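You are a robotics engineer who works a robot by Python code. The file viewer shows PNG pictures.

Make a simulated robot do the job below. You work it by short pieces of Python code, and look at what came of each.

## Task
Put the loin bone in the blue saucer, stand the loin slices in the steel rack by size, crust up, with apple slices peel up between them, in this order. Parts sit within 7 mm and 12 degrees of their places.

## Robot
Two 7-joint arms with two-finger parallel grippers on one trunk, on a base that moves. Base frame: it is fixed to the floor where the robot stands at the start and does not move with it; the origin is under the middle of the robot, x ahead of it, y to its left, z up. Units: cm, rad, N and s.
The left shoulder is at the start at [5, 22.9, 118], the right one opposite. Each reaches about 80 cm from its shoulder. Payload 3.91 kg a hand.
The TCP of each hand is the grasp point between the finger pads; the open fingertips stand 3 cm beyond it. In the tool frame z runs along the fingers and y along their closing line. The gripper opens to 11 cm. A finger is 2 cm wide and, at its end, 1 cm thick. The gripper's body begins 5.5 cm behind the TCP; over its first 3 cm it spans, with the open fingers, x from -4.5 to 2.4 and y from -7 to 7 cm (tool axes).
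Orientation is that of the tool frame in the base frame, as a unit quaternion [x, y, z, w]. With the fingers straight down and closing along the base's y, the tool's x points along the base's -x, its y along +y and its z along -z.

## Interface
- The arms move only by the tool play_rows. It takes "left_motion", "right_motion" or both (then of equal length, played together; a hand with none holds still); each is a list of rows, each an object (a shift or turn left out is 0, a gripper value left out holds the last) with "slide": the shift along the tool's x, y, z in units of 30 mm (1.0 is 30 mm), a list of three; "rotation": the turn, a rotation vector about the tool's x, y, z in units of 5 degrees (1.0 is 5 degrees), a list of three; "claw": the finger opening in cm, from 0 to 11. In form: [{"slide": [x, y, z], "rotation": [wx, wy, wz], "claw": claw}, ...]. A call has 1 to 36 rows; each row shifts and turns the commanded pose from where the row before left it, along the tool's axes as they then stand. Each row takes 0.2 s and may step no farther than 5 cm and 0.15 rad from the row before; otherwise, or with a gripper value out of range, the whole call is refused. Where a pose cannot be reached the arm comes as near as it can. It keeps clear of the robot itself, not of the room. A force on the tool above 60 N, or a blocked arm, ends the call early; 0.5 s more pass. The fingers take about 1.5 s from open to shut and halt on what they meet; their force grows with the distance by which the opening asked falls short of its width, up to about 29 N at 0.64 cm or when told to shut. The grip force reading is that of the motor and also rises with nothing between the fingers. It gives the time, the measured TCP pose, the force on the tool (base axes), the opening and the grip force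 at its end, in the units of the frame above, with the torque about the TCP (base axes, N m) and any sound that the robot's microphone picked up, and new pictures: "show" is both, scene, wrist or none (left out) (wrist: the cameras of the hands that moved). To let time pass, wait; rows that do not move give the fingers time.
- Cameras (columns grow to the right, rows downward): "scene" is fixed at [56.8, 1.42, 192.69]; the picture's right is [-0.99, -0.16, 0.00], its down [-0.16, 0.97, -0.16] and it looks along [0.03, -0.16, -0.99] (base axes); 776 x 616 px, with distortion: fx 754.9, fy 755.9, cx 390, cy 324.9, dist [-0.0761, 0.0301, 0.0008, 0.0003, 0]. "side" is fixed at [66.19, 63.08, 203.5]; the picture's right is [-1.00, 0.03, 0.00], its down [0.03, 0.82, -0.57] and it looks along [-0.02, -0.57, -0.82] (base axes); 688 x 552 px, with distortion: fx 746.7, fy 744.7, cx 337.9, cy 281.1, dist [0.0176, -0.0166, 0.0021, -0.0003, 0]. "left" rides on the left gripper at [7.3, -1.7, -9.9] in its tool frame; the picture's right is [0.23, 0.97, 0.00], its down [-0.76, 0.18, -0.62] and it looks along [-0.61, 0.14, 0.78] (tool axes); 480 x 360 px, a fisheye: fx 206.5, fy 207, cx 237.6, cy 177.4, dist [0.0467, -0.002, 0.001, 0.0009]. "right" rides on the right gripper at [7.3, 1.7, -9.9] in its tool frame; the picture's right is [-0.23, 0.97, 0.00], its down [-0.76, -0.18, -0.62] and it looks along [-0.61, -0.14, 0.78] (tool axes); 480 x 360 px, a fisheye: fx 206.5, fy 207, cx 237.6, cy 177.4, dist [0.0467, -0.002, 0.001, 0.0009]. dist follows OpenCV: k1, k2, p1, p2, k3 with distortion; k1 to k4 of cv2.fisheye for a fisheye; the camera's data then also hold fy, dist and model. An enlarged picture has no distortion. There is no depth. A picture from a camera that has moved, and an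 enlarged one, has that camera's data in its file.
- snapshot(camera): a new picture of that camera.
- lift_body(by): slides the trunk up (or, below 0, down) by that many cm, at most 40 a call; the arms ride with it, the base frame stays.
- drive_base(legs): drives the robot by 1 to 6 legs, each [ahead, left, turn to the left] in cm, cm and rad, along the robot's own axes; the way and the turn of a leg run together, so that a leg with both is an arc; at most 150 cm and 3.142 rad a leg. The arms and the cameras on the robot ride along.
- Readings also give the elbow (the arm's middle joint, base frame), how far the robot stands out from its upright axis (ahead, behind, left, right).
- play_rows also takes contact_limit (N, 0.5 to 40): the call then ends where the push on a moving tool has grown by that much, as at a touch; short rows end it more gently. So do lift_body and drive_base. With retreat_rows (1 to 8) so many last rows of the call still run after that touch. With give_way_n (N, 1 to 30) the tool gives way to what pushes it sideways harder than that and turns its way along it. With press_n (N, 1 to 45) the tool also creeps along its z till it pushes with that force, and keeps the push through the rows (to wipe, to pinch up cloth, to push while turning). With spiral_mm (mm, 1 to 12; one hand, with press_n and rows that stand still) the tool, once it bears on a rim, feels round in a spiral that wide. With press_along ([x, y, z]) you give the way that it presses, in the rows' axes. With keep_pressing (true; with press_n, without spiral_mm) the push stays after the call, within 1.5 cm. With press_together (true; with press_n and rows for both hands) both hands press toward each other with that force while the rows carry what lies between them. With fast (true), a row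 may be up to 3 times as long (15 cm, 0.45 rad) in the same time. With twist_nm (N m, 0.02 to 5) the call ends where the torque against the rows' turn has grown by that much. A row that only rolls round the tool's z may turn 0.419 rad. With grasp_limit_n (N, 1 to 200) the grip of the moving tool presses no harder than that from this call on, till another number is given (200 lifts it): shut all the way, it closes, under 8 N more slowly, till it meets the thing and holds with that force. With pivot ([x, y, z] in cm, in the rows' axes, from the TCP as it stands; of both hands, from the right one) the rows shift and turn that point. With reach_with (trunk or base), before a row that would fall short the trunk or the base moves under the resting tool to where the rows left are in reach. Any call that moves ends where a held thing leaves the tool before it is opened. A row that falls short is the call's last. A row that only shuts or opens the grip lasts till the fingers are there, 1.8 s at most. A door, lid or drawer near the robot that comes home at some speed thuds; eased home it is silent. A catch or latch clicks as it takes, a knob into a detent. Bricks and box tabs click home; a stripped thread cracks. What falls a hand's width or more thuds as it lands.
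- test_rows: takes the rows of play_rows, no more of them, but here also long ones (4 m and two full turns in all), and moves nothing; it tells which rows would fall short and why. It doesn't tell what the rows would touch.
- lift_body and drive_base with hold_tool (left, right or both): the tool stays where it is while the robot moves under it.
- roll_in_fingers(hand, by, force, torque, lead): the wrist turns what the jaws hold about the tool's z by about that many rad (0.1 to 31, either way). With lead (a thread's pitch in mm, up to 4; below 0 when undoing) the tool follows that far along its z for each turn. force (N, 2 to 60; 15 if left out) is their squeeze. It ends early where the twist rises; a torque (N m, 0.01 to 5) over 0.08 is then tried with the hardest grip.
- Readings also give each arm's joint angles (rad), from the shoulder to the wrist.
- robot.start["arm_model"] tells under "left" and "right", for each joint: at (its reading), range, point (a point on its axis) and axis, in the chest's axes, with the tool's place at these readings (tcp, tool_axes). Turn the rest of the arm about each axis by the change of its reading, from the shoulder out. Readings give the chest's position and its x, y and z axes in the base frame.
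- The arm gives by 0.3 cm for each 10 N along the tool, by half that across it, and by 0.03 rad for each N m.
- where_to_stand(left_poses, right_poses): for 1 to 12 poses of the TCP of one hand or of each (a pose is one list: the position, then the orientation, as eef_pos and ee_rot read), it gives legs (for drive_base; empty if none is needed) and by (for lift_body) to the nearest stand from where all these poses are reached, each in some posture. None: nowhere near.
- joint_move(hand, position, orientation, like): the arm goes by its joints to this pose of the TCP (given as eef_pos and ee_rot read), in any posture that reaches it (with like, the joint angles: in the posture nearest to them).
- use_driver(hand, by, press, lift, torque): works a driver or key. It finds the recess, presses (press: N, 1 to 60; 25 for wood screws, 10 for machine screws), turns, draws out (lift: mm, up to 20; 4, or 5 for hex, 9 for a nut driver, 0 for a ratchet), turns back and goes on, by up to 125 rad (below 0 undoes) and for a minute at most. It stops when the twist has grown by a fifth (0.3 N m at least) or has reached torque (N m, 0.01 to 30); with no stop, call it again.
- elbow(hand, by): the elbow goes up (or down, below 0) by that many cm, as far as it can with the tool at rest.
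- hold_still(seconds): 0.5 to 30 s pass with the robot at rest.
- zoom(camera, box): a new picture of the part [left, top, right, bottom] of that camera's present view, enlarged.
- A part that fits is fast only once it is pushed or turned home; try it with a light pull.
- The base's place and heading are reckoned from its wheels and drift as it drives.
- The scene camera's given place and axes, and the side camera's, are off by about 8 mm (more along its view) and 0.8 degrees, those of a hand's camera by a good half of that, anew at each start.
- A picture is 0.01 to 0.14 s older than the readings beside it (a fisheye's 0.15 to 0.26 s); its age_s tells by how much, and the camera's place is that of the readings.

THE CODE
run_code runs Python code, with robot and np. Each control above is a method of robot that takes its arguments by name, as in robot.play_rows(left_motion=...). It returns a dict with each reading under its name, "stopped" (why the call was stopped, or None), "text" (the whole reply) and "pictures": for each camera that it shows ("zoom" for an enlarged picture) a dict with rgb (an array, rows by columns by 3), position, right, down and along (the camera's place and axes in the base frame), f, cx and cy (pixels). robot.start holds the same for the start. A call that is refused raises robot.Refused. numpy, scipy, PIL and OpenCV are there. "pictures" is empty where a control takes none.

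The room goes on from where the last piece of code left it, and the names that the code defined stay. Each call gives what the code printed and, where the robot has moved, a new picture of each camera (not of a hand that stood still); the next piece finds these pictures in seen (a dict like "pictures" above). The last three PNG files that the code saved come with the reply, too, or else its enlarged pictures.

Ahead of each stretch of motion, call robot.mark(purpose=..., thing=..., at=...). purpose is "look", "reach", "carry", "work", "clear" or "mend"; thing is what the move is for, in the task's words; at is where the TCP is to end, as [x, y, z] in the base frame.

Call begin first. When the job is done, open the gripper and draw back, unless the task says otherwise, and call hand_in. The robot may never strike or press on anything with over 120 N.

Request:
begin()

```text
The code runs in /workdir/runs/start0.
t: 0.0
left_eef_pos: [40.71, 8.95, 118.93]
left_ee_rot: [-0.001, 1.0, 0.0, -0.001]
left_contact_force: [-0.7, 0.5, 0.4]
left_torque: [-0.02, -0.02, 0.0]
left_width: 11.0
left_finger_force: 0.0
left_joint angles: [1.998, 0.503, -1.468, 1.703, -1.148, 1.813, -1.866]
left_elbow: [30.33, 36.06, 129.58]
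right_eef_pos: [38.28, -28.8, 114.14]
right_ee_rot: [0.0, 1.0, 0.001, 0.0]
right_contact_force: [-0.9, 0.4, 0.7]
right_torque: [0.03, 0.01, -0.01]
right_width: 11.02
right_finger_force: 0.1
right_joint angles: [-0.262, 2.416, 0.372, 1.963, -0.806, 1.283, -2.587]
right_elbow: [13.14, -42.86, 140.47]
trunk travel left (down, up): [-40.0, 10.3]
robot x, y, heading: [0.21, 0.15, 0.003]
stands out: [45.2, 29.5, 42.1, 50.3]
chest position: [-0.02, 0.07, 117.92]
chest axes: [[1.0, 0.0, 0.0], [0.0, 1.0, 0.0], [0.0, 0.0, 1.0]]
at 0 s; pictures: scene, right, left, side
```

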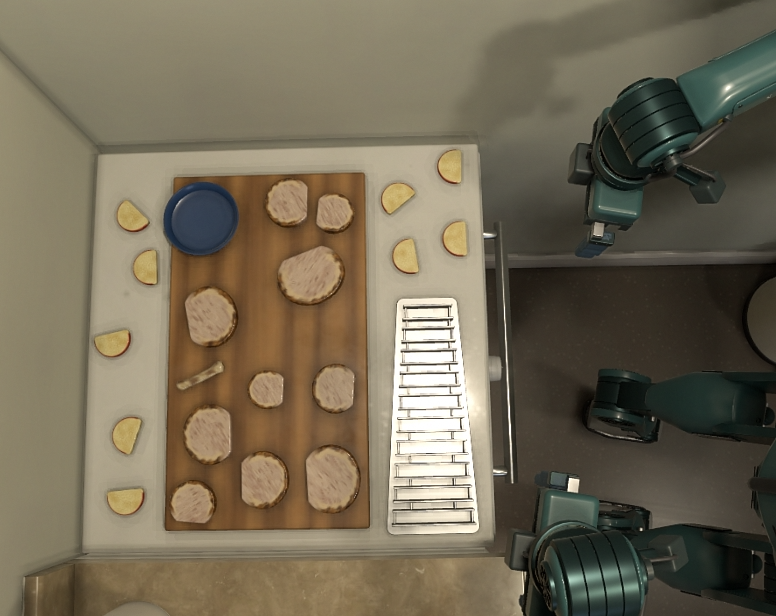

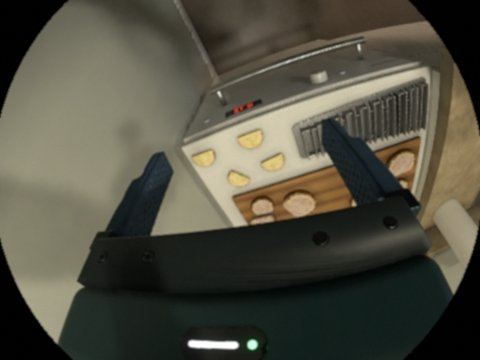

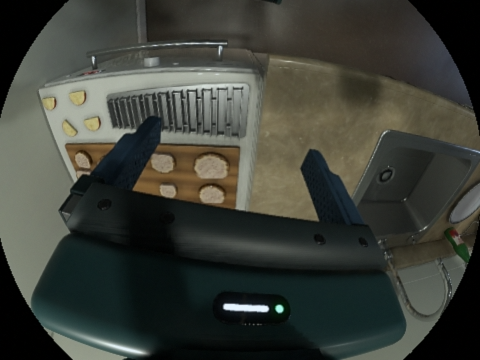

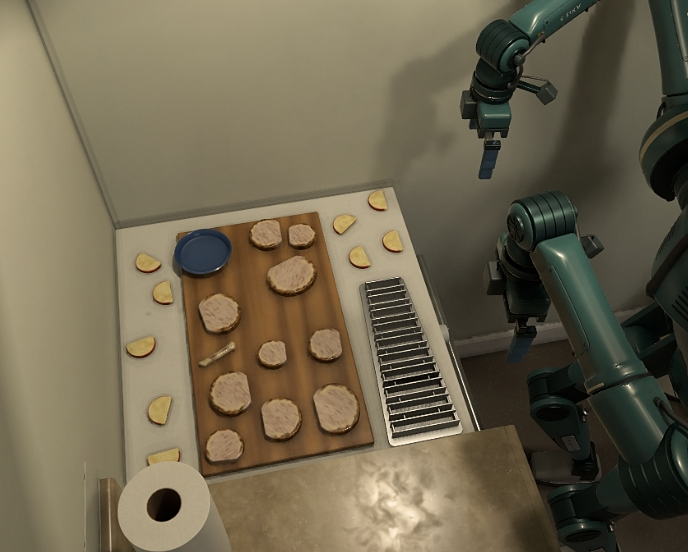

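```python
print(robot.start.keys())
for k,v in robot.start['pictures'].items():
    print(k,{a:(b if a!='rgb' else b.shape) for a,b in v.items()})
print(robot.start['arm_model'])
z1=robot.zoom(camera='scene',box=[370,285,510,425])
z2=robot.zoom(camera='scene',box=[370,405,510,545])
z3=robot.zoom(camera='side',box=[330,265,510,455])
for z in (z1,z2,z3):
    print({a:(b if a!='rgb' else b.shape) for a,b in z['pictures']['zoom'].items()})
```

```text
dict_keys(['stopped', 'text', 't', 'left_eef_pos', 'left_ee_rot', 'left_contact_force', 'left_torque', 'left_width', 'left_finger_force', 'left_joint angles', 'left_elbow', 'right_eef_pos', 'right_ee_rot', 'right_contact_force', 'right_torque', 'right_width', 'right_finger_force', 'right_joint angles', 'right_elbow', 'trunk travel left (down, up)', 'robot x, y, heading', 'stands out', 'chest position', 'chest axes', 'pictures', 'arm_model'])
scene {'position': array([ 56.8 ,   1.42, 192.69]), 'right': array([-0.9874, -0.1585,  0.    ]), 'down': array([-0.1566,  0.975 , -0.1576]), 'along': array([ 0.025 , -0.1557, -0.9875]), 'f': 754.9, 'cx': 390.0, 'cy': 324.9, 'fy': 755.9, 'dist': array([-0.0761,  0.0301,  0.0008,  0.0003,  0.    ]), 'model': 'radial', 'age_s': 0.081, 'rgb': (616, 776, 3)}
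right {'position': array([ 31.04, -27.18, 124.1 ]), 'right': array([ 0.2275,  0.9738, -0.0013]), 'down': array([ 0.7623, -0.1773,  0.6225]), 'along': array([ 0.606 , -0.1426, -0.7826]), 'f': 206.5, 'cx': 237.6, 'cy': 177.4, 'fy': 207.0, 'dist': array([ 0.0467, -0.002 ,  0.001 ,  0.0009]), 'model': 'fisheye', 'age_s': 0.225, 'rgb': (360, 480, 3)}
left {'position': array([ 33.38,   7.15, 128.74]), 'right': array([-2.286e-01,  9.735e-01,  2.000e-04]), 'down': array([0.7607, 0.1785, 0.6241]), 'along': array([ 0.6075,  0.1428, -0.7814]), 'f': 206.5, 'cx': 237.6, 'cy': 177.4, 'fy': 207.0, 'dist': array([ 0.0467, -0.002 ,  0.001 ,  0.0009]), 'model': 'fisheye', 'age_s': 0.235, 'rgb': (360, 480, 3)}
side {'position': array([ 66.19,  63.08, 203.5 ]), 'right': array([-0.9995,  0.0329,  0.    ]), 'down': array([ 0.027 ,  0.821 , -0.5704]), 'along': array([-0.0188, -0.57  , -0.8214]), 'f': 746.7, 'cx': 337.9, 'cy': 281.1, 'fy': 744.7, 'dist': array([ 0.0176, -0.0166,  0.0021, -0.0003,  0.    ]), 'model': 'radial', 'age_s': 0.106, 'rgb': (552, 688, 3)}
{'left': {'at': [1.9977, 0.50178, -1.46765, 1.70396, -1.14755, 1.81357, -1.86523], 'range': [[-1.15192, 2.96706], [-0.40143, 2.56563], [-2.56563, 2.56563], [0.03491, 2.51327], [-2.86234, 2.86234], [-2.00713, 2.00713], [-3.00197, 3.00197]], 'point': [[5.0, 16.46, 0.0], [5.0, 22.9, 0.0], [12.42, 27.37, 3.38], [30.52, 36.07, 11.84], [34.93, 27.88, 14.95], [40.71, 8.94, 19.87], [40.71, 8.94, 14.37]], 'axis': [[0.0, -1.0, 0.0], [-0.4141, 0.0, 0.9102], [-0.798, -0.481, -0.3631], [0.457, -0.0903, -0.8849], [-0.2833, 0.9282, -0.2411], [0.9564, 0.292, 0.0001], [-0.0003, 0.0007, 1.0]], 'slides': [False, False, False, False, False, False, False], 'tcp': [40.72, 8.93, 0.87], 'tool_axes': [[-1.0, -0.0018, -0.0003], [-0.0018, 1.0, -0.0007], [0.0003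, -0.0007, -1.0]]}, 'right': {'at': [-0.26128, 2.41484, 0.3721, 1.96402, -0.80582, 1.28334, -2.58658], 'range': [[-1.15192, 2.96706], [-0.40143, 2.56563], [-2.56563, 2.56563], [0.03491, 2.51327], [-2.86234, 2.86234], [-2.00713, 2.00713], [-3.00197, 3.00197]], 'point': [[5.0, -16.46, 0.0], [5.0, -22.9, 0.0], [6.8, -29.08, 6.71], [12.91, -42.95, 22.37], [21.83, -39.12, 20.98], [38.45, -28.81, 15.19], [38.45, -28.81, 9.69]], 'axis': [[0.0, -1.0, 0.0], [-0.9661, 0.0, 0.2583], [0.1931, -0.6644, 0.722], [-0.1913, 0.6962, 0.6919], [0.815, 0.5055, -0.2834], [-0.5271, 0.8498, 0.0001], [0.0001, 0.0001, -1.0]], 'slides': [False, False, False, False, False, False, False], 'tcp': [38.45, -28.81, -3.81], 'tool_axes': [[-1.0, -0.0002, -0.0001], [-0.0002, 1.0, 0.0001], [0.0001, 0.0001, -1.0]]}}
{'position': array([ 56.8 ,   1.42, 192.69]), 'right': array([-0.9874, -0.1585,  0.    ]), 'down': array([-0.1566,  0.975 , -0.1576]), 'along': array([ 0.025 , -0.1557, -0.9875]), 'f': 3316.3, 'cx': 167.6, 'cy': 175.4, 'age_s': 0.081, 'rgb': (616, 776, 3)}
{'position': array([ 56.8 ,   1.42, 192.69]), 'right': array([-0.9874, -0.1585,  0.    ]), 'down': array([-0.1566,  0.975 , -0.1576]), 'along': array([ 0.025 , -0.1557, -0.9875]), 'f': 3287.4, 'cx': 168.4, 'cy': -348.8, 'age_s': 0.081, 'rgb': (616, 776, 3)}
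{'position': array([ 66.19,  63.08, 203.5 ]), 'right': array([-0.9995,  0.0329,  0.    ]), 'down': array([ 0.027 ,  0.821 , -0.5704]), 'along': array([-0.0188, -0.57  , -0.8214]), 'f': 2151.6, 'cx': 107.5, 'cy': 46.6, 'age_s': 0.106, 'rgb': (548, 688, 3)}
at 0 s; pictures: 002_zoom.png, 003_zoom.png, 004_zoom.png
```

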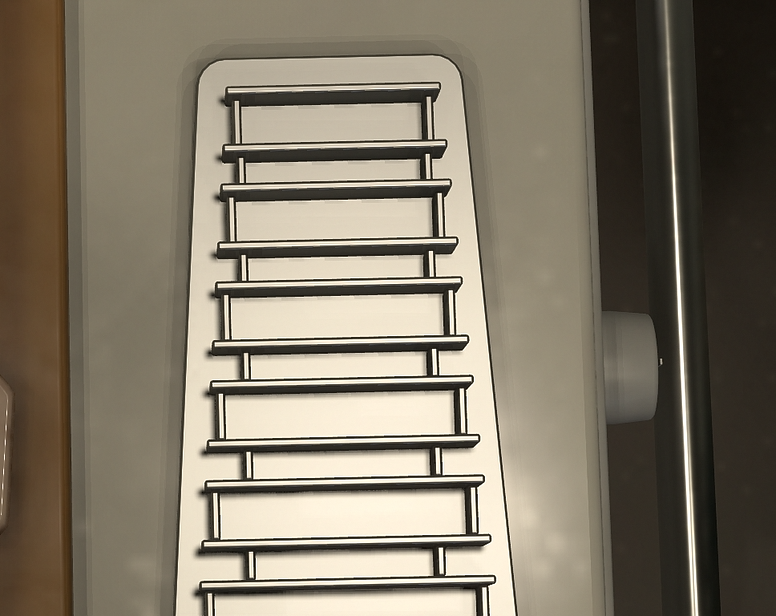

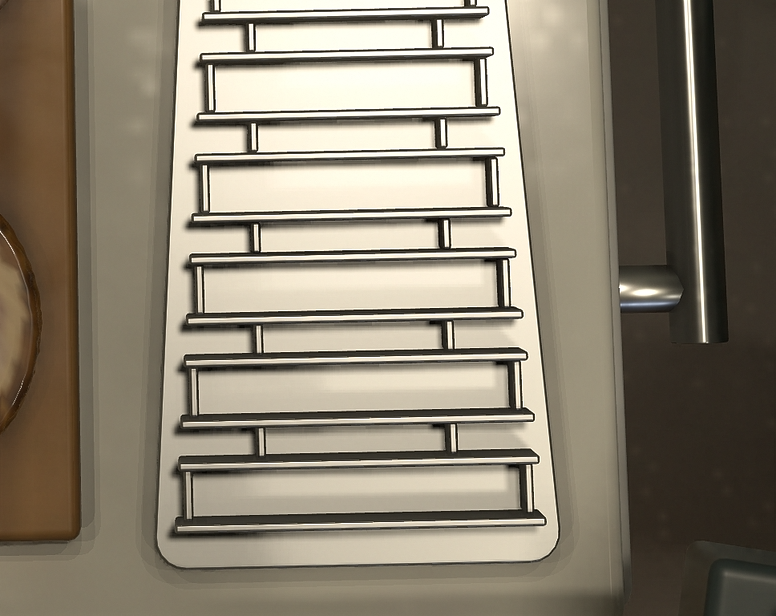

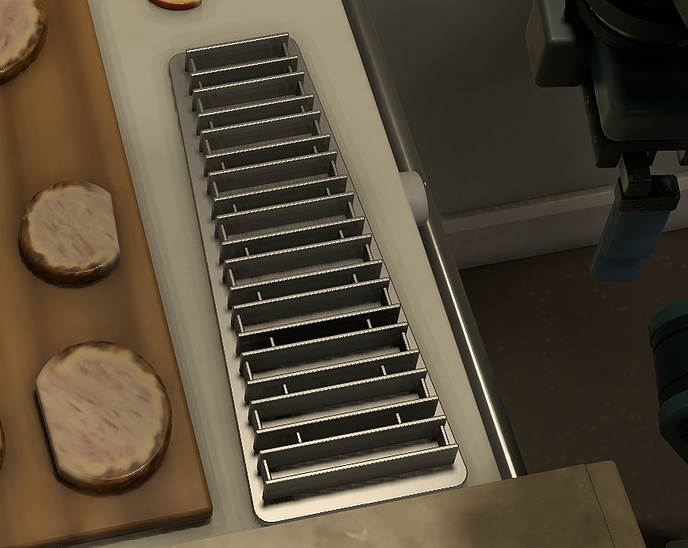

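```python
z4=robot.zoom(camera='scene',box=[150,160,380,350])
z5=robot.zoom(camera='scene',box=[150,345,380,540])
z6=robot.zoom(camera='side',box=[170,300,380,480])
```

```text
at 0 s; pictures: 005_zoom.png, 006_zoom.png, 007_zoom.png
```

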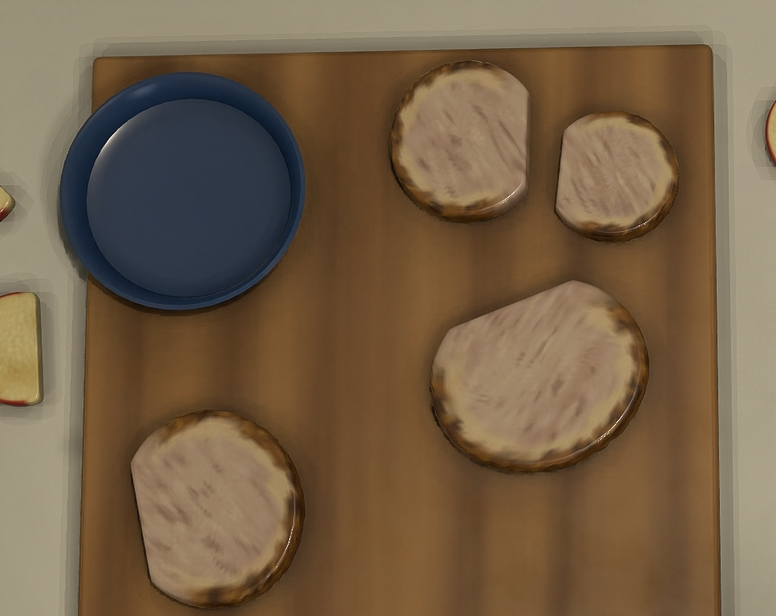

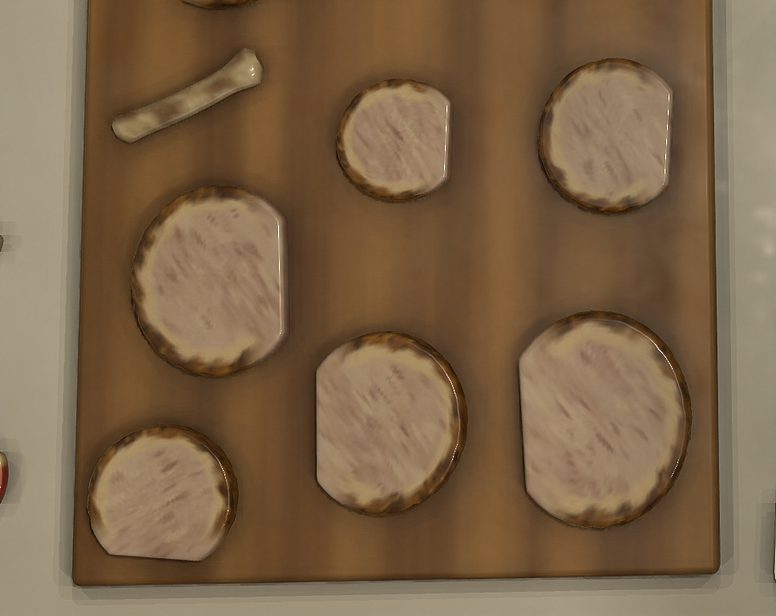

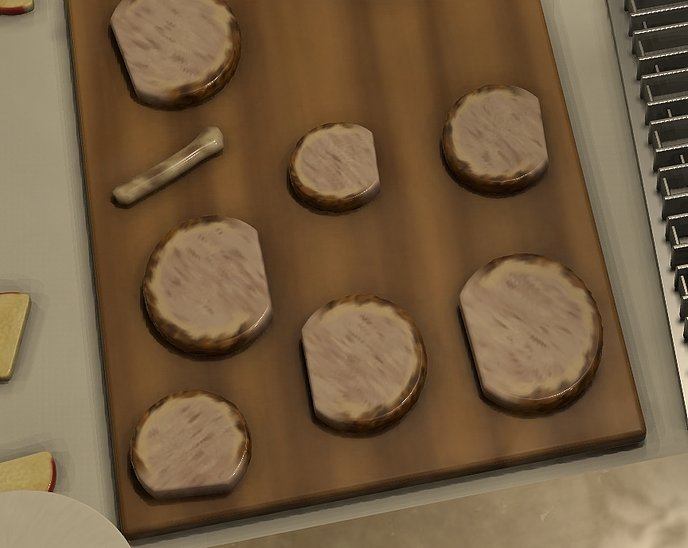

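```python
z7=robot.zoom(camera='side',box=[310,175,425,280])
z8=robot.zoom(camera='side',box=[115,235,245,375])
z9=robot.zoom(camera='side',box=[360,360,475,452])
```

```text
at 0 s; pictures: 008_zoom.png, 009_zoom.png, 010_zoom.png
```

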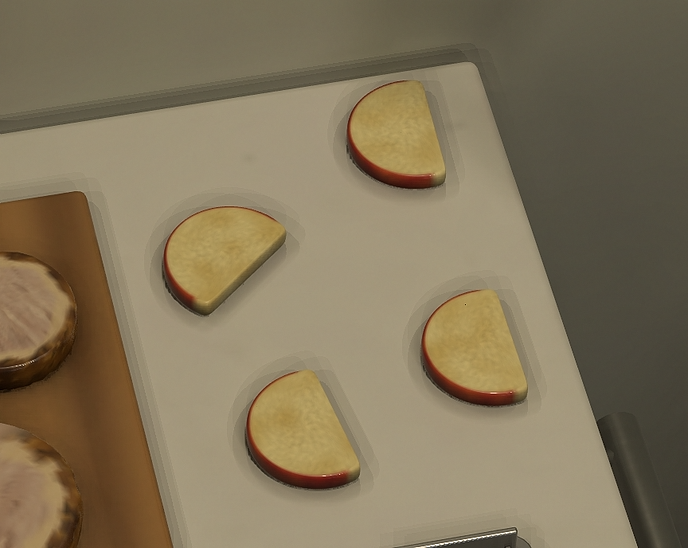

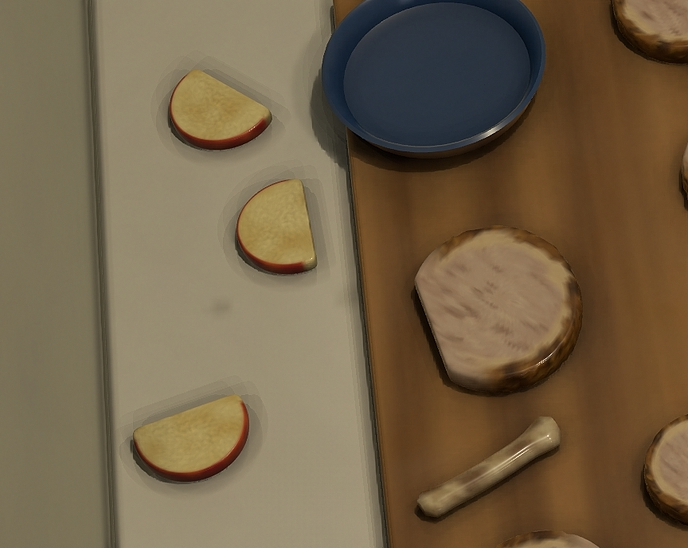

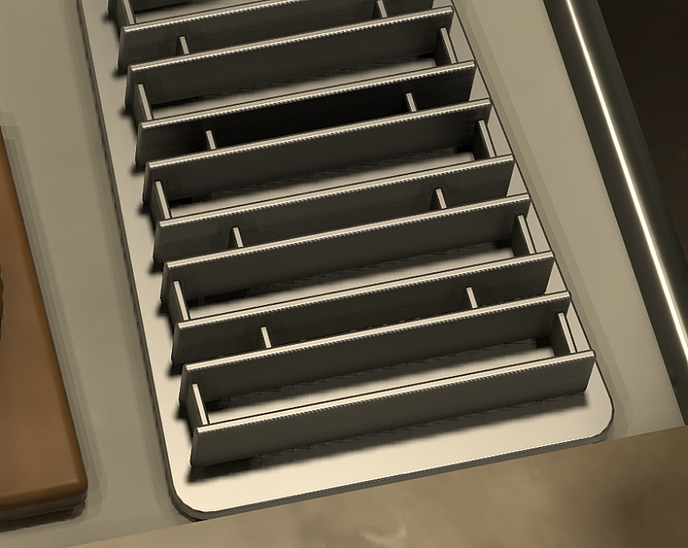

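```python
import time, cv2, os, pickle
from PIL import Image
from scipy.spatial.transform import Rotation as Rot
from scipy.optimize import least_squares
print(os.getcwd())
np.set_printoptions(precision=3,suppress=True,linewidth=160)
def camR(p):
    R=np.array([p['right'],p['down'],p['along']],float)
    u,s,vt=np.linalg.svd(R); return u@vt
def mosaic(cam,box,S=6):
    base=robot.start['pictures'][cam]
    H,W=base['rgb'].shape[:2]
    F=base['f']*S
    # undistorted pinhole mosaic
    x0,y0,x1,y1=box
    Wm,Hm=int((x1-x0)*S),int((y1-y0)*S)
    cxm=(base['cx']-x0)*S; cym=(base['cy']-y0)*S
    acc=np.zeros((Hm,Wm,3),np.float32); wt=np.zeros((Hm,Wm),np.float32)
    w,h=W/S,H/S
    nx=max(1,int(np.ceil((x1-x0-w)/(w*0.9)))+1); ny=max(1,int(np.ceil((y1-y0-h)/(h*0.9)))+1)
    for xa in np.linspace(x0,max(x0,x1-w),nx):
        for ya in np.linspace(y0,max(y0,y1-h),ny):
            z=robot.zoom(camera=cam,box=[int(round(xa)),int(round(ya)),int(round(xa+w)),int(round(ya+h))])['pictures']['zoom']
            s=F/z['f']
            M=np.array([[s,0,cxm-s*z['cx']],[0,s,cym-s*z['cy']]])
            im=z['rgb'].astype(np.float32)
            hh,ww=im.shape[:2]
            wgt=np.minimum(np.minimum(np.arange(ww),np.arange(ww)[::-1])[None,:],np.minimum(np.arange(hh),np.arange(hh)[::-1])[:,None]).astype(np.float32)
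            wgt=np.clip(wgt-1,0,20)
            a=cv2.warpAffine(im,M,(Wm,Hm),flags=cv2.INTER_LINEAR); b=cv2.warpAffine(wgt,M,(Wm,Hm),flags=cv2.INTER_LINEAR)
            acc+=a*b[...,None]; wt+=b
    out=(acc/np.maximum(wt,1e-6)[...,None]).clip(0,255).astype(np.uint8)
    return dict(rgb=out,position=np.array(base['position']),right=base['right'],down=base['down'],along=base['along'],f=F,cx=cxm,cy=cym,cam=cam)
t0=time.time()
M0=mosaic('scene',[70,130,530,570]); M1=mosaic('side',[100,170,490,490])
print(time.time()-t0, M0['rgb'].shape, M1['rgb'].shape, M0['cx'],M0['cy'],M1['cx'],M1['cy'])
def save(im,name,scale=1):
    if scale!=1: im=cv2.resize(im,None,fx=scale,fy=scale,interpolation=cv2.INTER_AREA if scale<1 else cv2.INTER_CUBIC)
    Image.fromarray(im).save(name)
save(M0['rgb'],'m0.png',0.5); save(M1['rgb'],'m1.png',0.5)
```

```text
/workdir/runs/start0
64.42364478111267 (2640, 2760, 3) (1920, 2340, 3) 1920.0 1169.3999999999999 1427.3999999999999 666.6000000000001
at 0 s; pictures: m0.png, m1.png
```

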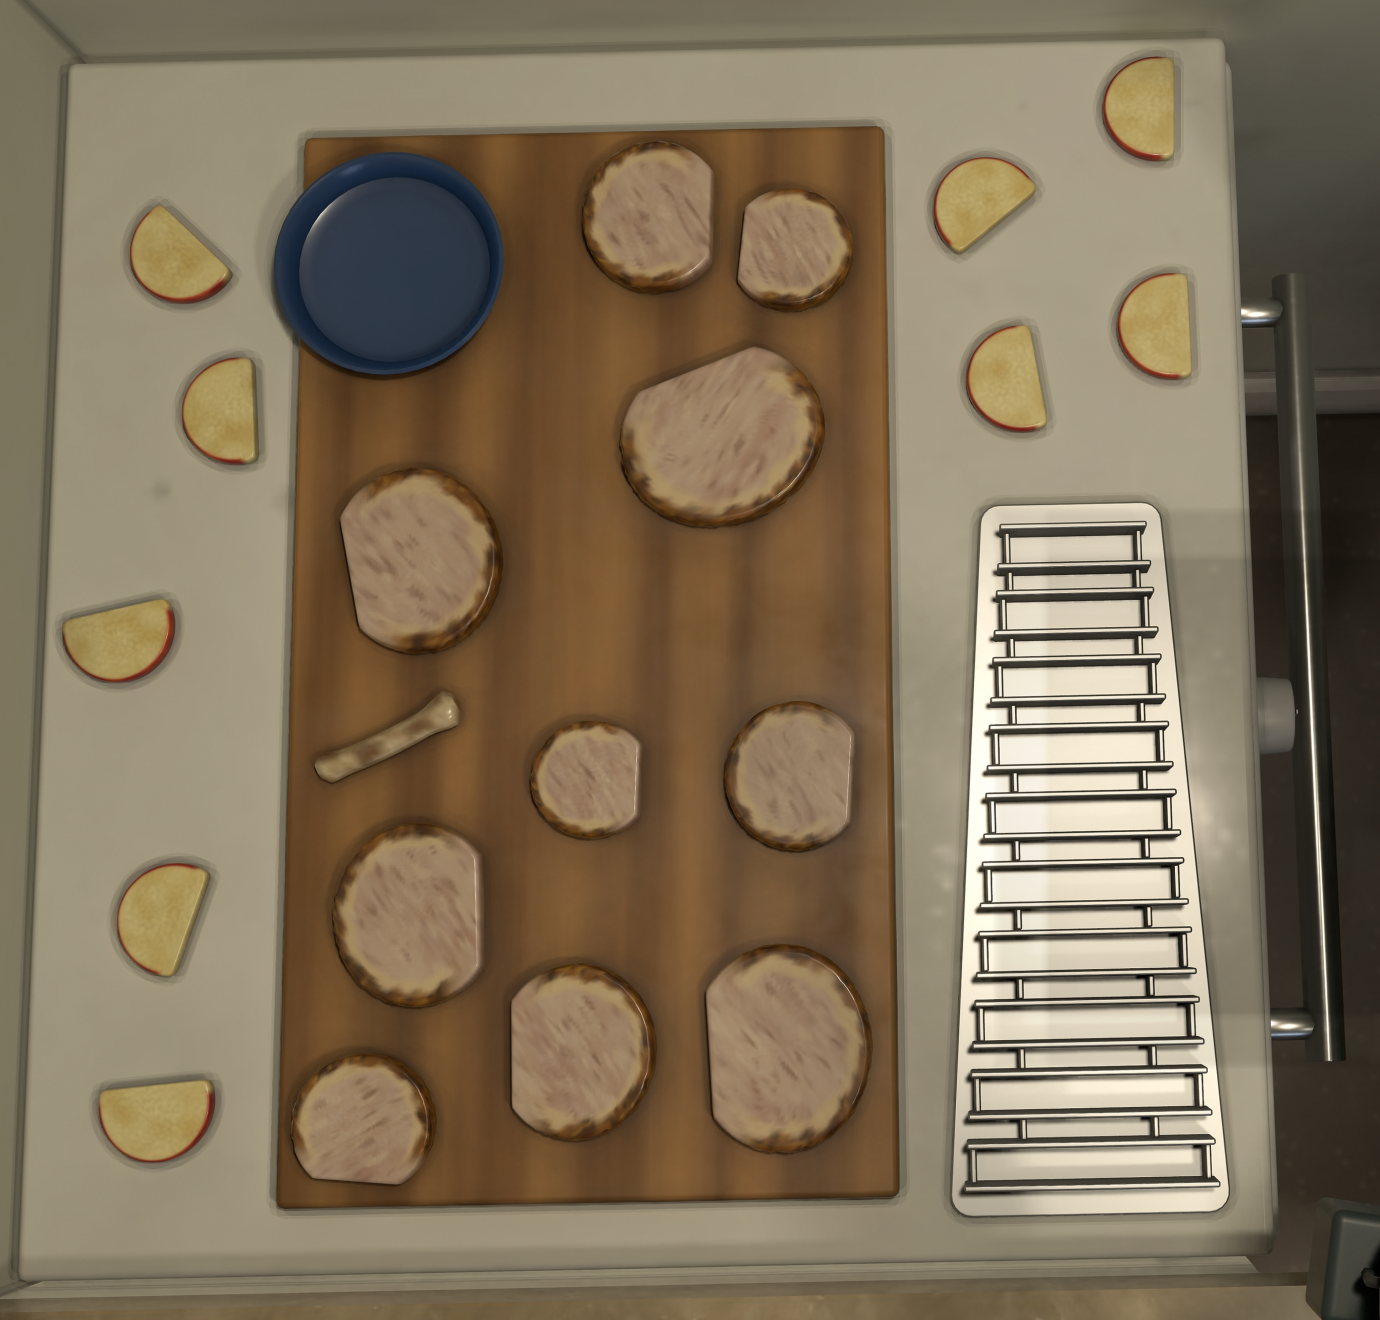

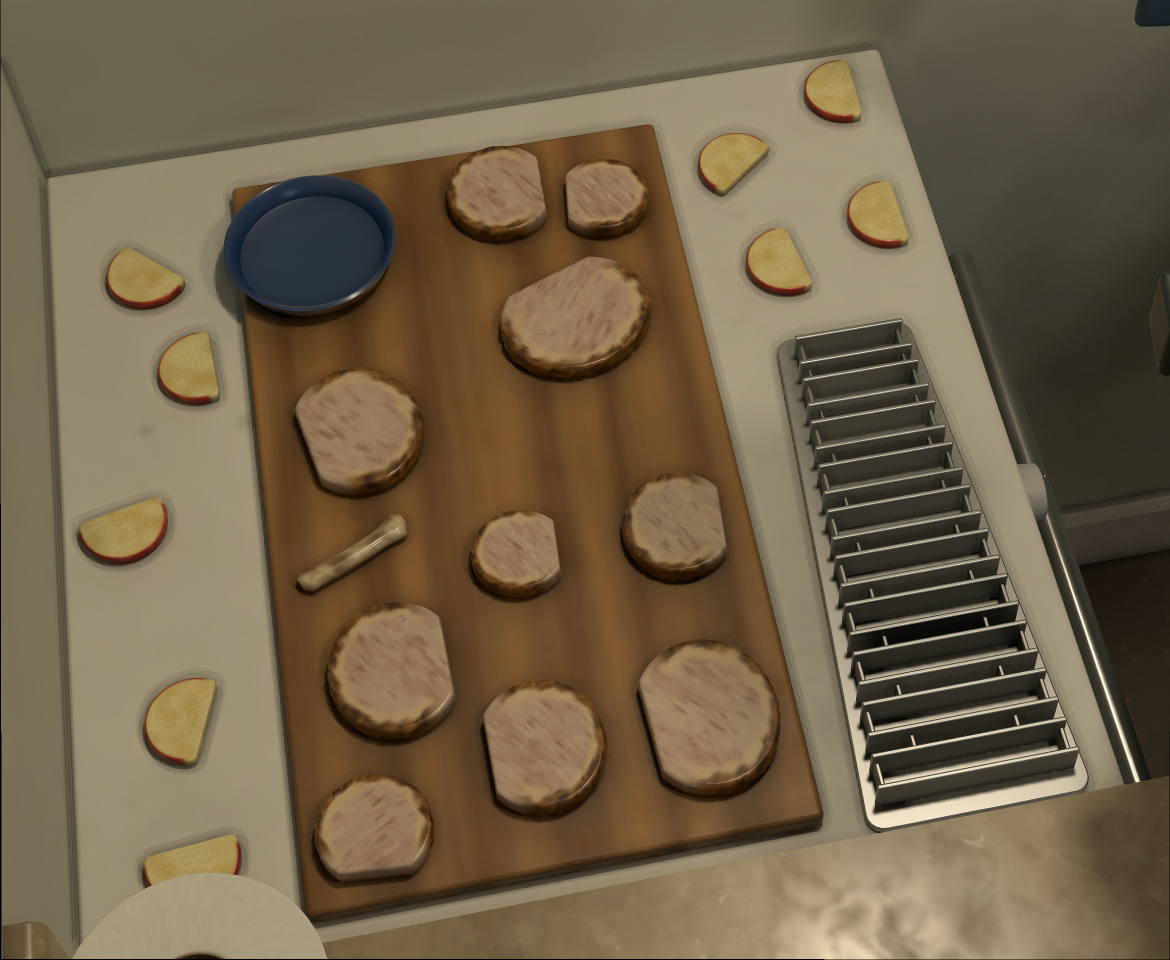

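```python
pickle.dump((M0,M1,robot.start['pictures']),open('start.pkl','wb'))
def ray(p,uv):
    uv=np.atleast_2d(np.array(uv,float))
    R=p['R'] if 'R' in p else camR(p)
    m=p.get('model')
    K=np.array([[p['f'],0,p['cx']],[0,p.get('fy',p['f']),p['cy']],[0,0,1]])
    if m=='fisheye':
        x=(uv[:,0]-p['cx'])/p['f']; y=(uv[:,1]-p['cy'])/p['fy']
        td=np.hypot(x,y); th=td.copy(); k=p['dist']
        for _ in range(10):
            f=th*(1+k[0]*th**2+k[1]*th**4+k[2]*th**6+k[3]*th**8)-td
            df=1+3*k[0]*th**2+5*k[1]*th**4+7*k[2]*th**6+9*k[3]*th**8
            th-=f/df
        s=np.sin(th)/np.maximum(td,1e-9)
        d=np.c_[x*s,y*s,np.cos(th)]
    elif m=='radial':
        n=cv2.undistortPoints(uv.reshape(-1,1,2),K,np.array(p['dist'])).reshape(-1,2); d=np.c_[n,np.ones(len(n))]
    else:
        d=np.c_[(uv[:,0]-p['cx'])/p['f'],(uv[:,1]-p['cy'])/p['f'],np.ones(len(uv))]
    d=d@R; return d/np.linalg.norm(d,axis=1,keepdims=True)
def proj(p,X):
    X=np.atleast_2d(np.array(X,float)); R=p['R'] if 'R' in p else camR(p)
    c=(X-p['position'])@R.T; m=p.get('model')
    if m=='fisheye':
        r=np.hypot(c[:,0],c[:,1]); th=np.arctan2(r,c[:,2]); k=p['dist']
        td=th*(1+k[0]*th**2+k[1]*th**4+k[2]*th**6+k[3]*th**8); s=td/np.maximum(r,1e-9)
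        return np.c_[p['cx']+p['f']*c[:,0]*s,p['cy']+p['fy']*c[:,1]*s]
    x=c[:,0]/c[:,2]; y=c[:,1]/c[:,2]
    if m=='radial':
        k1,k2,p1,p2,k3=p['dist']; r2=x*x+y*y; g=1+k1*r2+k2*r2**2+k3*r2**3
        x,y=x*g+2*p1*x*y+p2*(r2+2*x*x), y*g+p1*(r2+2*y*y)+2*p2*x*y
        return np.c_[p['cx']+p['f']*x,p['cy']+p['fy']*y]
    return np.c_[p['cx']+p['f']*x,p['cy']+p['f']*y]
def tri(obs):
    A=np.zeros((3,3)); b=np.zeros(3); L=[]
    for p,uv in obs:
        d=ray(p,uv)[0]; P=np.eye(3)-np.outer(d,d); A+=P; b+=P@p['position']; L.append((P,p['position']))
    X=np.linalg.solve(A,b); return X,max(np.linalg.norm(P@(X-o)) for P,o in L)
def onz(p,uv,z):
    d=ray(p,uv); t=(z-p['position'][2])/d[:,2]; return p['position']+d*t[:,None]
pairs={'tab_fr':((1222,41),(877,51)),'tab_br':((70,67),(50,179)),'board_fr':((883,128),(653,126)),'board_br':((306,140),(234,190)),'board_fl':((898,1194),(821,815)),'board_bl':((278,1206),(306,916)),
'div0a':((1001,526),(796,338)),'div0b':((1145,523),(902,320)),'div19a':((965,1188),(877,786)),'div19b':((1219,1182),(1077,749)),'spot':((160,489),(146,430))}
for k,(a,b) in pairs.items():
    print(k,*tri([(M0,np.array(a)*2),(M1,np.array(b)*2)]))
def crop(M,box,name,scale=1):
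    x0,y0,x1,y1=box; save(np.ascontiguousarray(M['rgb'][y0:y1,x0:x1]),name,scale)
crop(M0,[1880,2050,2500,2460],'a.png',2); crop(M1,[1680,1330,2220,1690],'b.png',2)
```

```text
tab_fr [ 50.698 -46.534  81.08 ] 0.03203394848754505
tab_br [108.681 -35.124  82.772] 0.031014995191076235
board_fr [ 67.126 -38.419  82.912] 0.027017784965902868
board_br [ 95.647 -32.892  83.819] 0.04948516172315256
board_fl [58.144 13.179 83.203] 0.2948538754341184
board_bl [86.853 18.287 83.371] 0.414635099653595
div0a [ 58.107 -18.765  84.76 ] 0.08138161786407638
div0b [ 51.193 -20.028  84.669] 0.04094230825971373
div19a [55.05  12.247 84.912] 0.23037888880245042
div19b [43.413 10.16  84.474] 0.200947798951896
spot [ 99.691 -14.437  82.584] 0.18034952798496467
at 0 s; pictures: a.png, b.png
```

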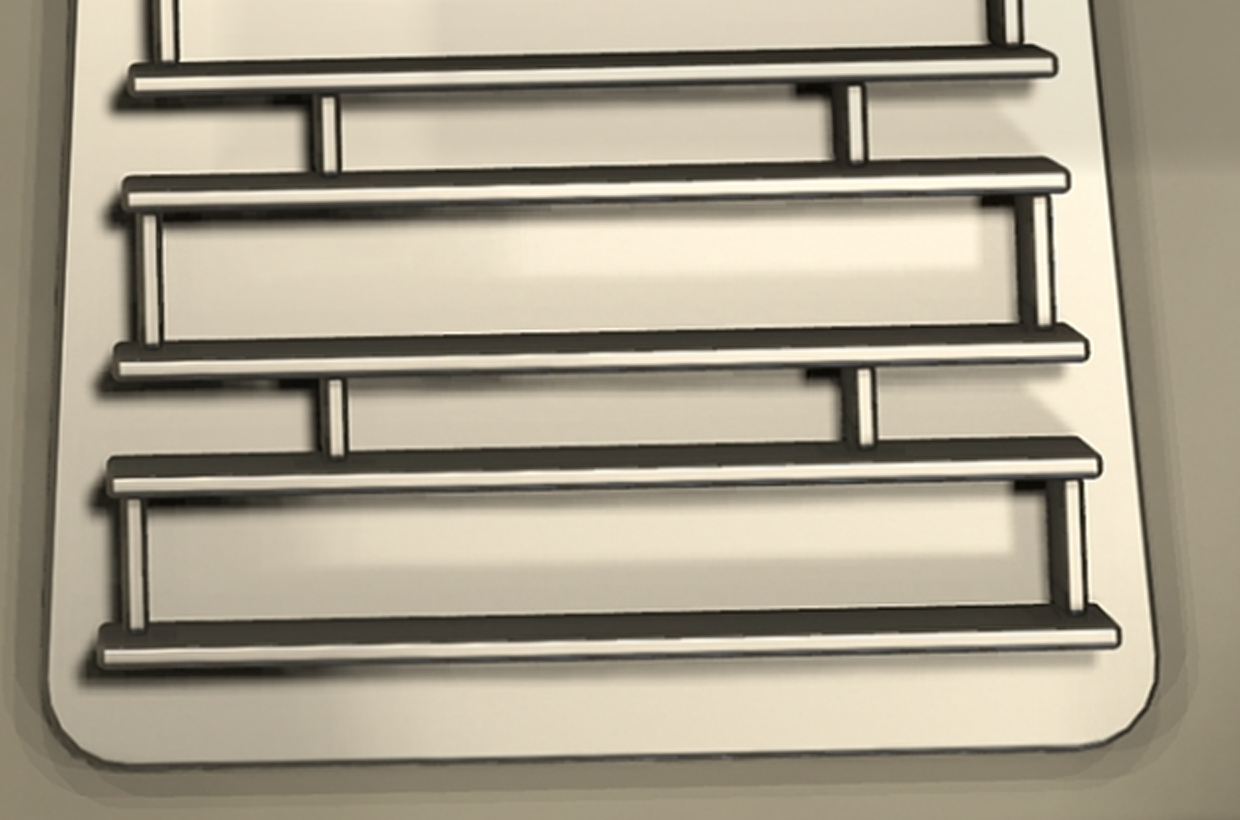

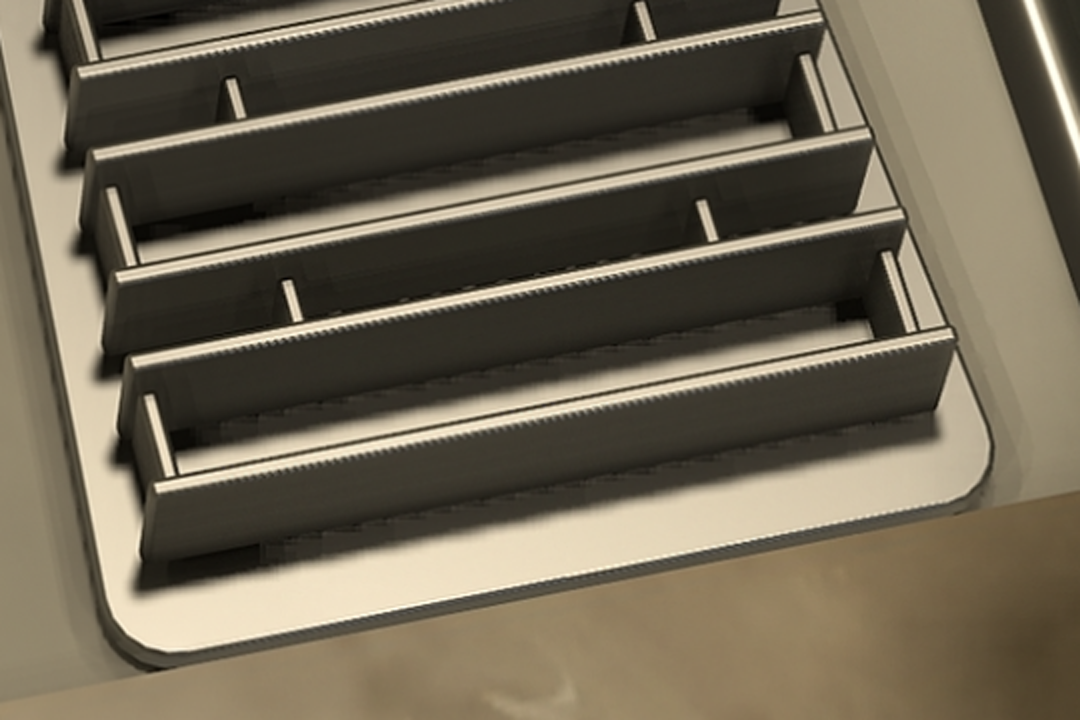

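```python
g1=robot.zoom(camera='side',box=[430,85,545,185])['pictures']['zoom']
g2=robot.zoom(camera='scene',box=[540,170,670,273])['pictures']['zoom']
g3=robot.zoom(camera='side',box=[465,280,580,372])['pictures']['zoom']
```

```text
at 0 s; pictures: 047_zoom.png, 048_zoom.png, 049_zoom.png
```

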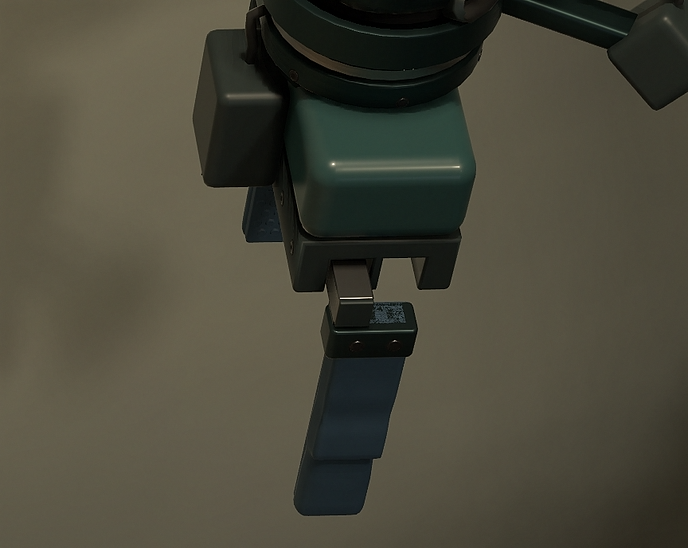

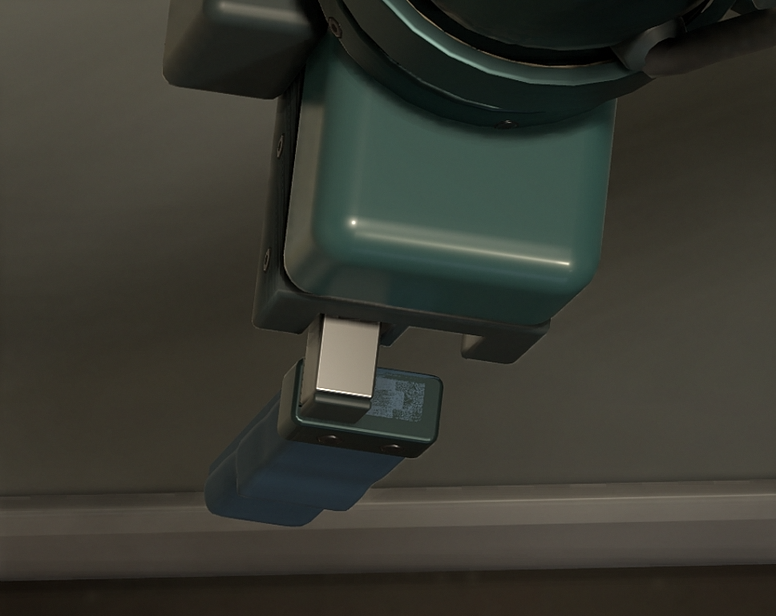

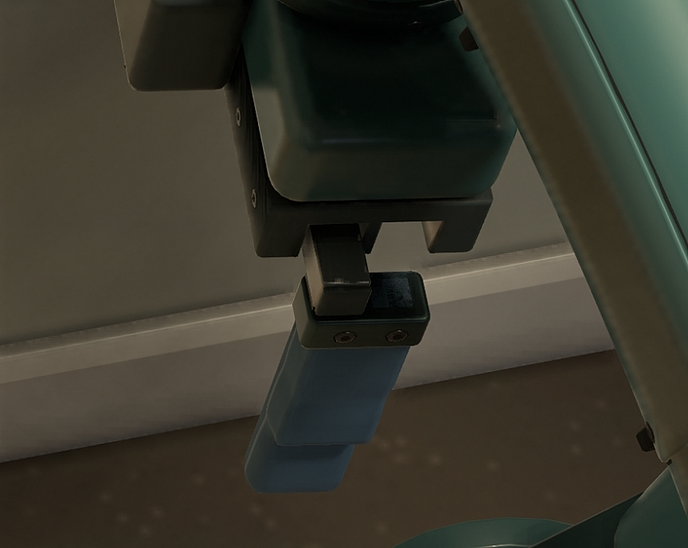

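```python
b1=robot.zoom(camera='scene',box=[450,340,776,616])['pictures']['zoom']
b2=robot.zoom(camera='side',box=[380,0,688,552])['pictures']['zoom']
S=robot.start['pictures']
save(np.hstack([cv2.resize(S['left']['rgb'],None,fx=2,fy=2,interpolation=cv2.INTER_CUBIC),cv2.resize(S['right']['rgb'],None,fx=2,fy=2,interpolation=cv2.INTER_CUBIC)]),'w.png')
save(b1['rgb'],'a.png'); save(b2['rgb'],'b.png')
print(tri([(S['scene'],(590,405)),(S['side'],(532,400))]))
print(tri([(S['scene'],(524,558)),(S['side'],(513,425))]))
print(onz(S['scene'],[(590,405),(500,222),(512,482)],10),onz(S['scene'],[(500,222),(512,482)],75))
print(tri([(M0,(1290*2,276*2)),(M1,(960*2,256*2))]))
```

```text
(array([ 18.549, -12.518,  43.453]), np.float64(0.385028886408213))
(array([36.279, 13.403, 89.09 ]), np.float64(0.4806564872849525))
[[ 10.458 -15.688  10.   ]
 [ 38.277 -57.588  10.   ]
 [ 26.722   5.386  10.   ]] [[ 44.867 -36.593  75.   ]
 [ 37.423   3.975  75.   ]]
(array([ 43.823, -39.844,  64.767]), np.float64(0.060470063953764516))
at 0 s; pictures: w.png, a.png, b.png
```

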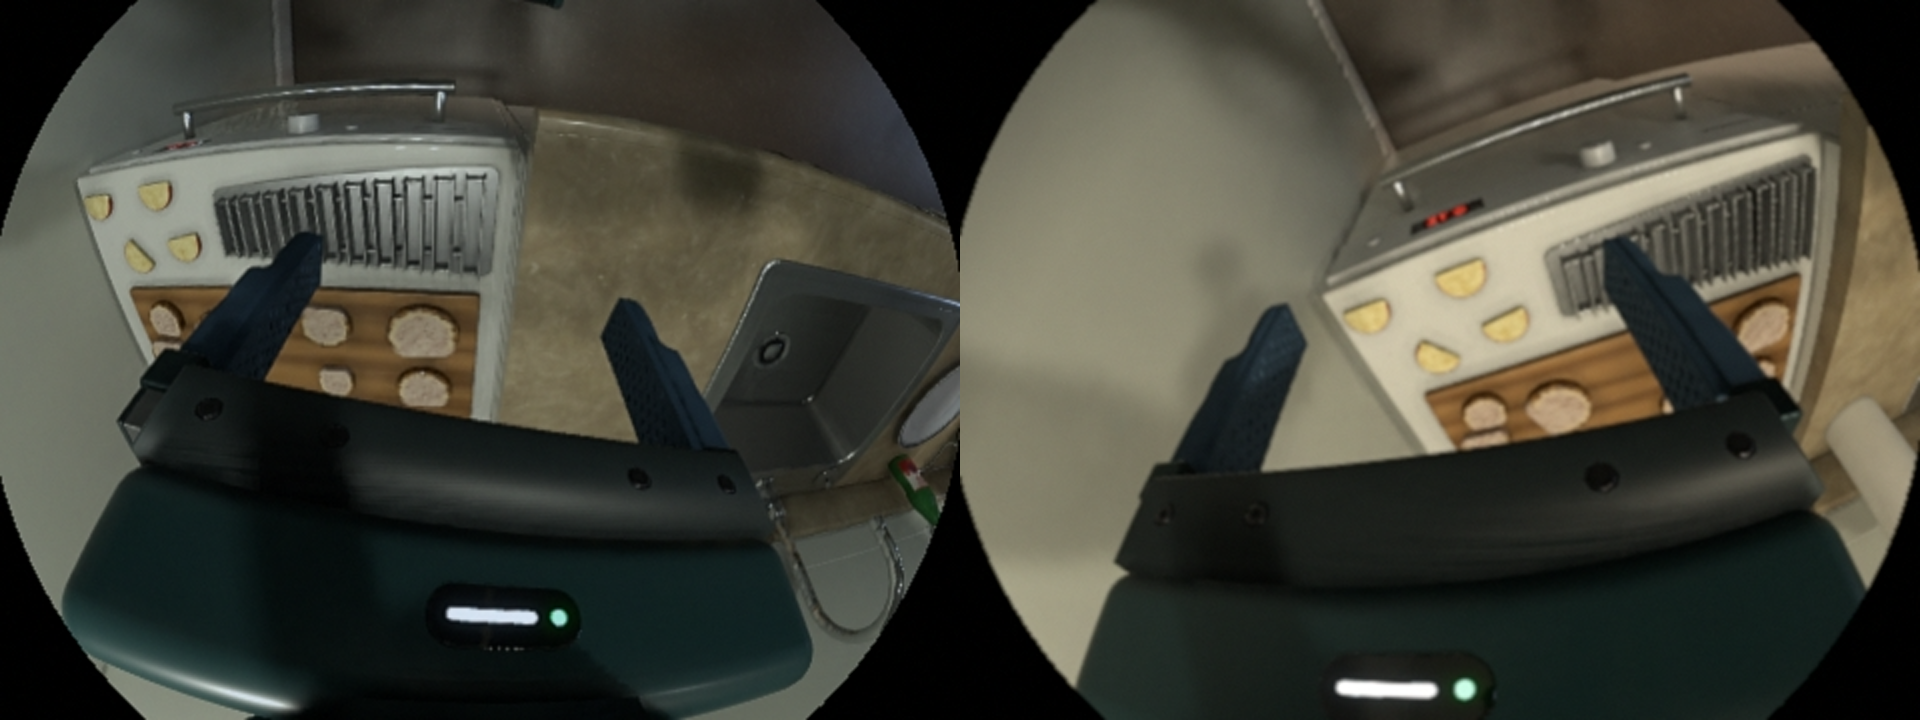

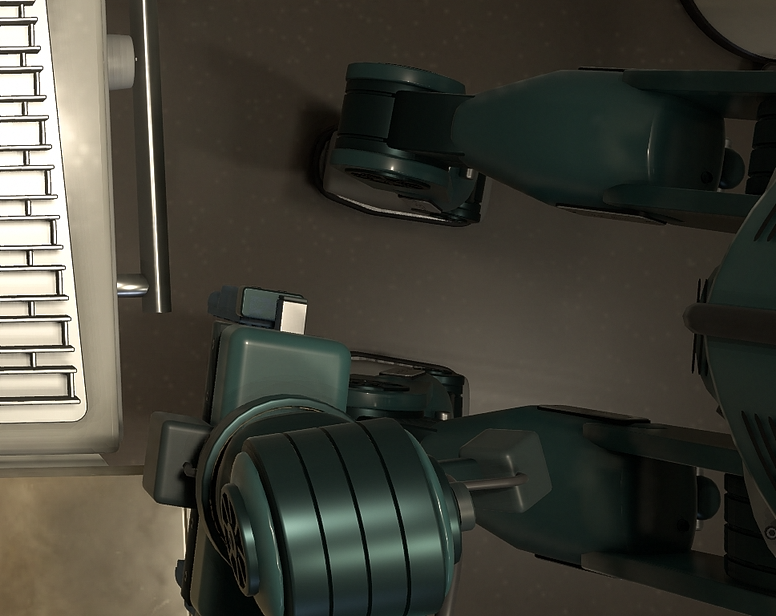

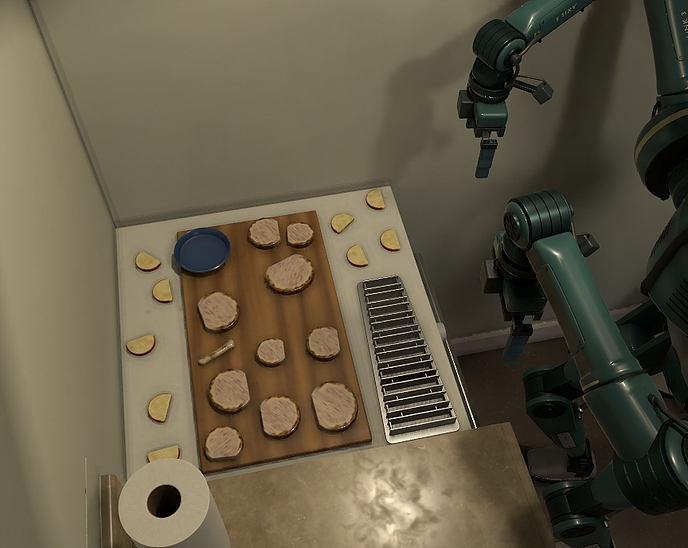

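```python
# rough centres in M0 (half-scale px)
L0={'La':(648,215),'Lb':(795,247),'Lc':(720,435),'Ld':(420,560),'Le':(586,779),'Lf':(790,776),'Lg':(408,914),'Lh':(582,1052),'Li':(788,1048),'Lj':(362,1120)}
A0={'Aa':(1142,107),'Ab':(981,196),'Ac':(1157,325),'Ad':(1008,378),'Ae':(176,258),'Af':(222,410),'Ag':(121,640),'Ah':(160,918),'Ai':(157,1118)}
def rect(M,c,z,half,res=0.03,yaw=0):
    n=int(2*half/res); g=(np.arange(n)-(n-1)/2)*res
    U,V=np.meshgrid(g,g); cs,sn=np.cos(yaw),np.sin(yaw)
    # image right = -u, down = +v  (as the scene camera)
    X=c[0]+(-U)*cs-V*sn; Y=c[1]+(-U)*sn+V*cs
    P=np.c_[X.ravel(),Y.ravel(),np.full(X.size,z)]
    uv=proj(M,P).astype(np.float32).reshape(n,n,2)
    return cv2.remap(M['rgb'],uv[...,0],uv[...,1],cv2.INTER_LINEAR),P.reshape(n,n,3)
corr=[]
for k,c in list(L0.items())+list(A0.items()):
    z=84.7 if k[0]=='L' else 82.8
    C=onz(M0,np.array(c)*2,z)[0]
    h=2.0 if k[0]=='L' else 2.0
    a,Pa=rect(M0,C,z,h); b,Pb=rect(M1,C,z,h+1.5)
    def hp(im):
        g=cv2.cvtColor(im,cv2.COLOR_RGB2GRAY).astype(np.float32); g=np.log(g+5)
        return cv2.GaussianBlur(g,(0,0),1.5)-cv2.GaussianBlur(g,(0,0),15)
    if k[0]=='A':
        a,Pa=rect(M0,C,z,1.1); 
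    r=cv2.matchTemplate(hp(b),hp(a),cv2.TM_CCOEFF_NORMED); _,mv,_,(x,y)=cv2.minMaxLoc(r)
    def sub(f0,f1,f2): return 0.5*(f0-f2)/(f0-2*f1+f2)
    try:
        dx=sub(r[y,x-1],r[y,x],r[y,x+1]); dy=sub(r[y-1,x],r[y,x],r[y+1,x])
    except: dx=dy=0
    off=(np.array([x+dx,y+dy])-(b.shape[0]-a.shape[0])/2)*0.03
    C1=C+np.array([-off[0],off[1],0])
    u0=proj(M0,C)[0]; u1=proj(M1,C1)[0]
    X,e=tri([(M0,u0),(M1,u1)])
    print(k,round(mv,2),off,X,round(e,3))
    corr.append((k,mv,u0,u1))
```

```text
La 0.9 [-0.032 -0.218] [ 77.708 -31.365  85.095] 0.035
Lb 0.79 [-0.021 -0.119] [ 70.266 -30.949  84.919] 0.021
Lc 0.97 [-0.15  -0.237] [ 72.309 -20.991  85.077] 0.094
Ld 0.98 [-0.291 -0.402] [ 85.536 -12.618  85.287] 0.175
Le 0.62 [-0.416 -0.303] [75.797 -3.546 85.088] 0.228
Lf 0.69 [-0.271 -0.159] [66.194 -5.217 84.9  ] 0.146
Lg 0.93 [-0.469 -0.397] [82.895  4.009 85.229] 0.26
Lh 0.91 [-0.486 -0.303] [73.675  8.974 85.084] 0.262
Li 0.98 [-0.413 -0.214] [64.196  7.287 84.969] 0.22
Lj 0.68 [-0.56  -0.418] [83.185 13.606 85.248] 0.306
Aa 0.59 [0.032 0.183] [ 54.305 -41.793  82.438] 0.03
Ab 0.64 [-0.038  0.062] [ 61.705 -35.755  82.658] 0.013
Ac 0.68 [-0.066  0.121] [ 51.943 -30.542  82.535] 0.024
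Ad 0.82 [-0.096  0.021] [ 58.919 -26.614  82.722] 0.046
Ae 0.89 [-0.214 -0.433] [101.036 -25.959  83.451] 0.139
Af 0.68 [-0.3  -0.42] [ 97.196 -18.71   83.388] 0.177
Ag 0.64 [-0.482 -0.466] [99.742 -6.7   83.389] 0.264
Ah 0.82 [-0.616 -0.395] [95.116  6.112 83.244] 0.324
Ai 0.36 [-0.709 -0.369] [93.323 15.276 83.194] 0.367
at 0 s; pictures: none, as the robot has not moved
```

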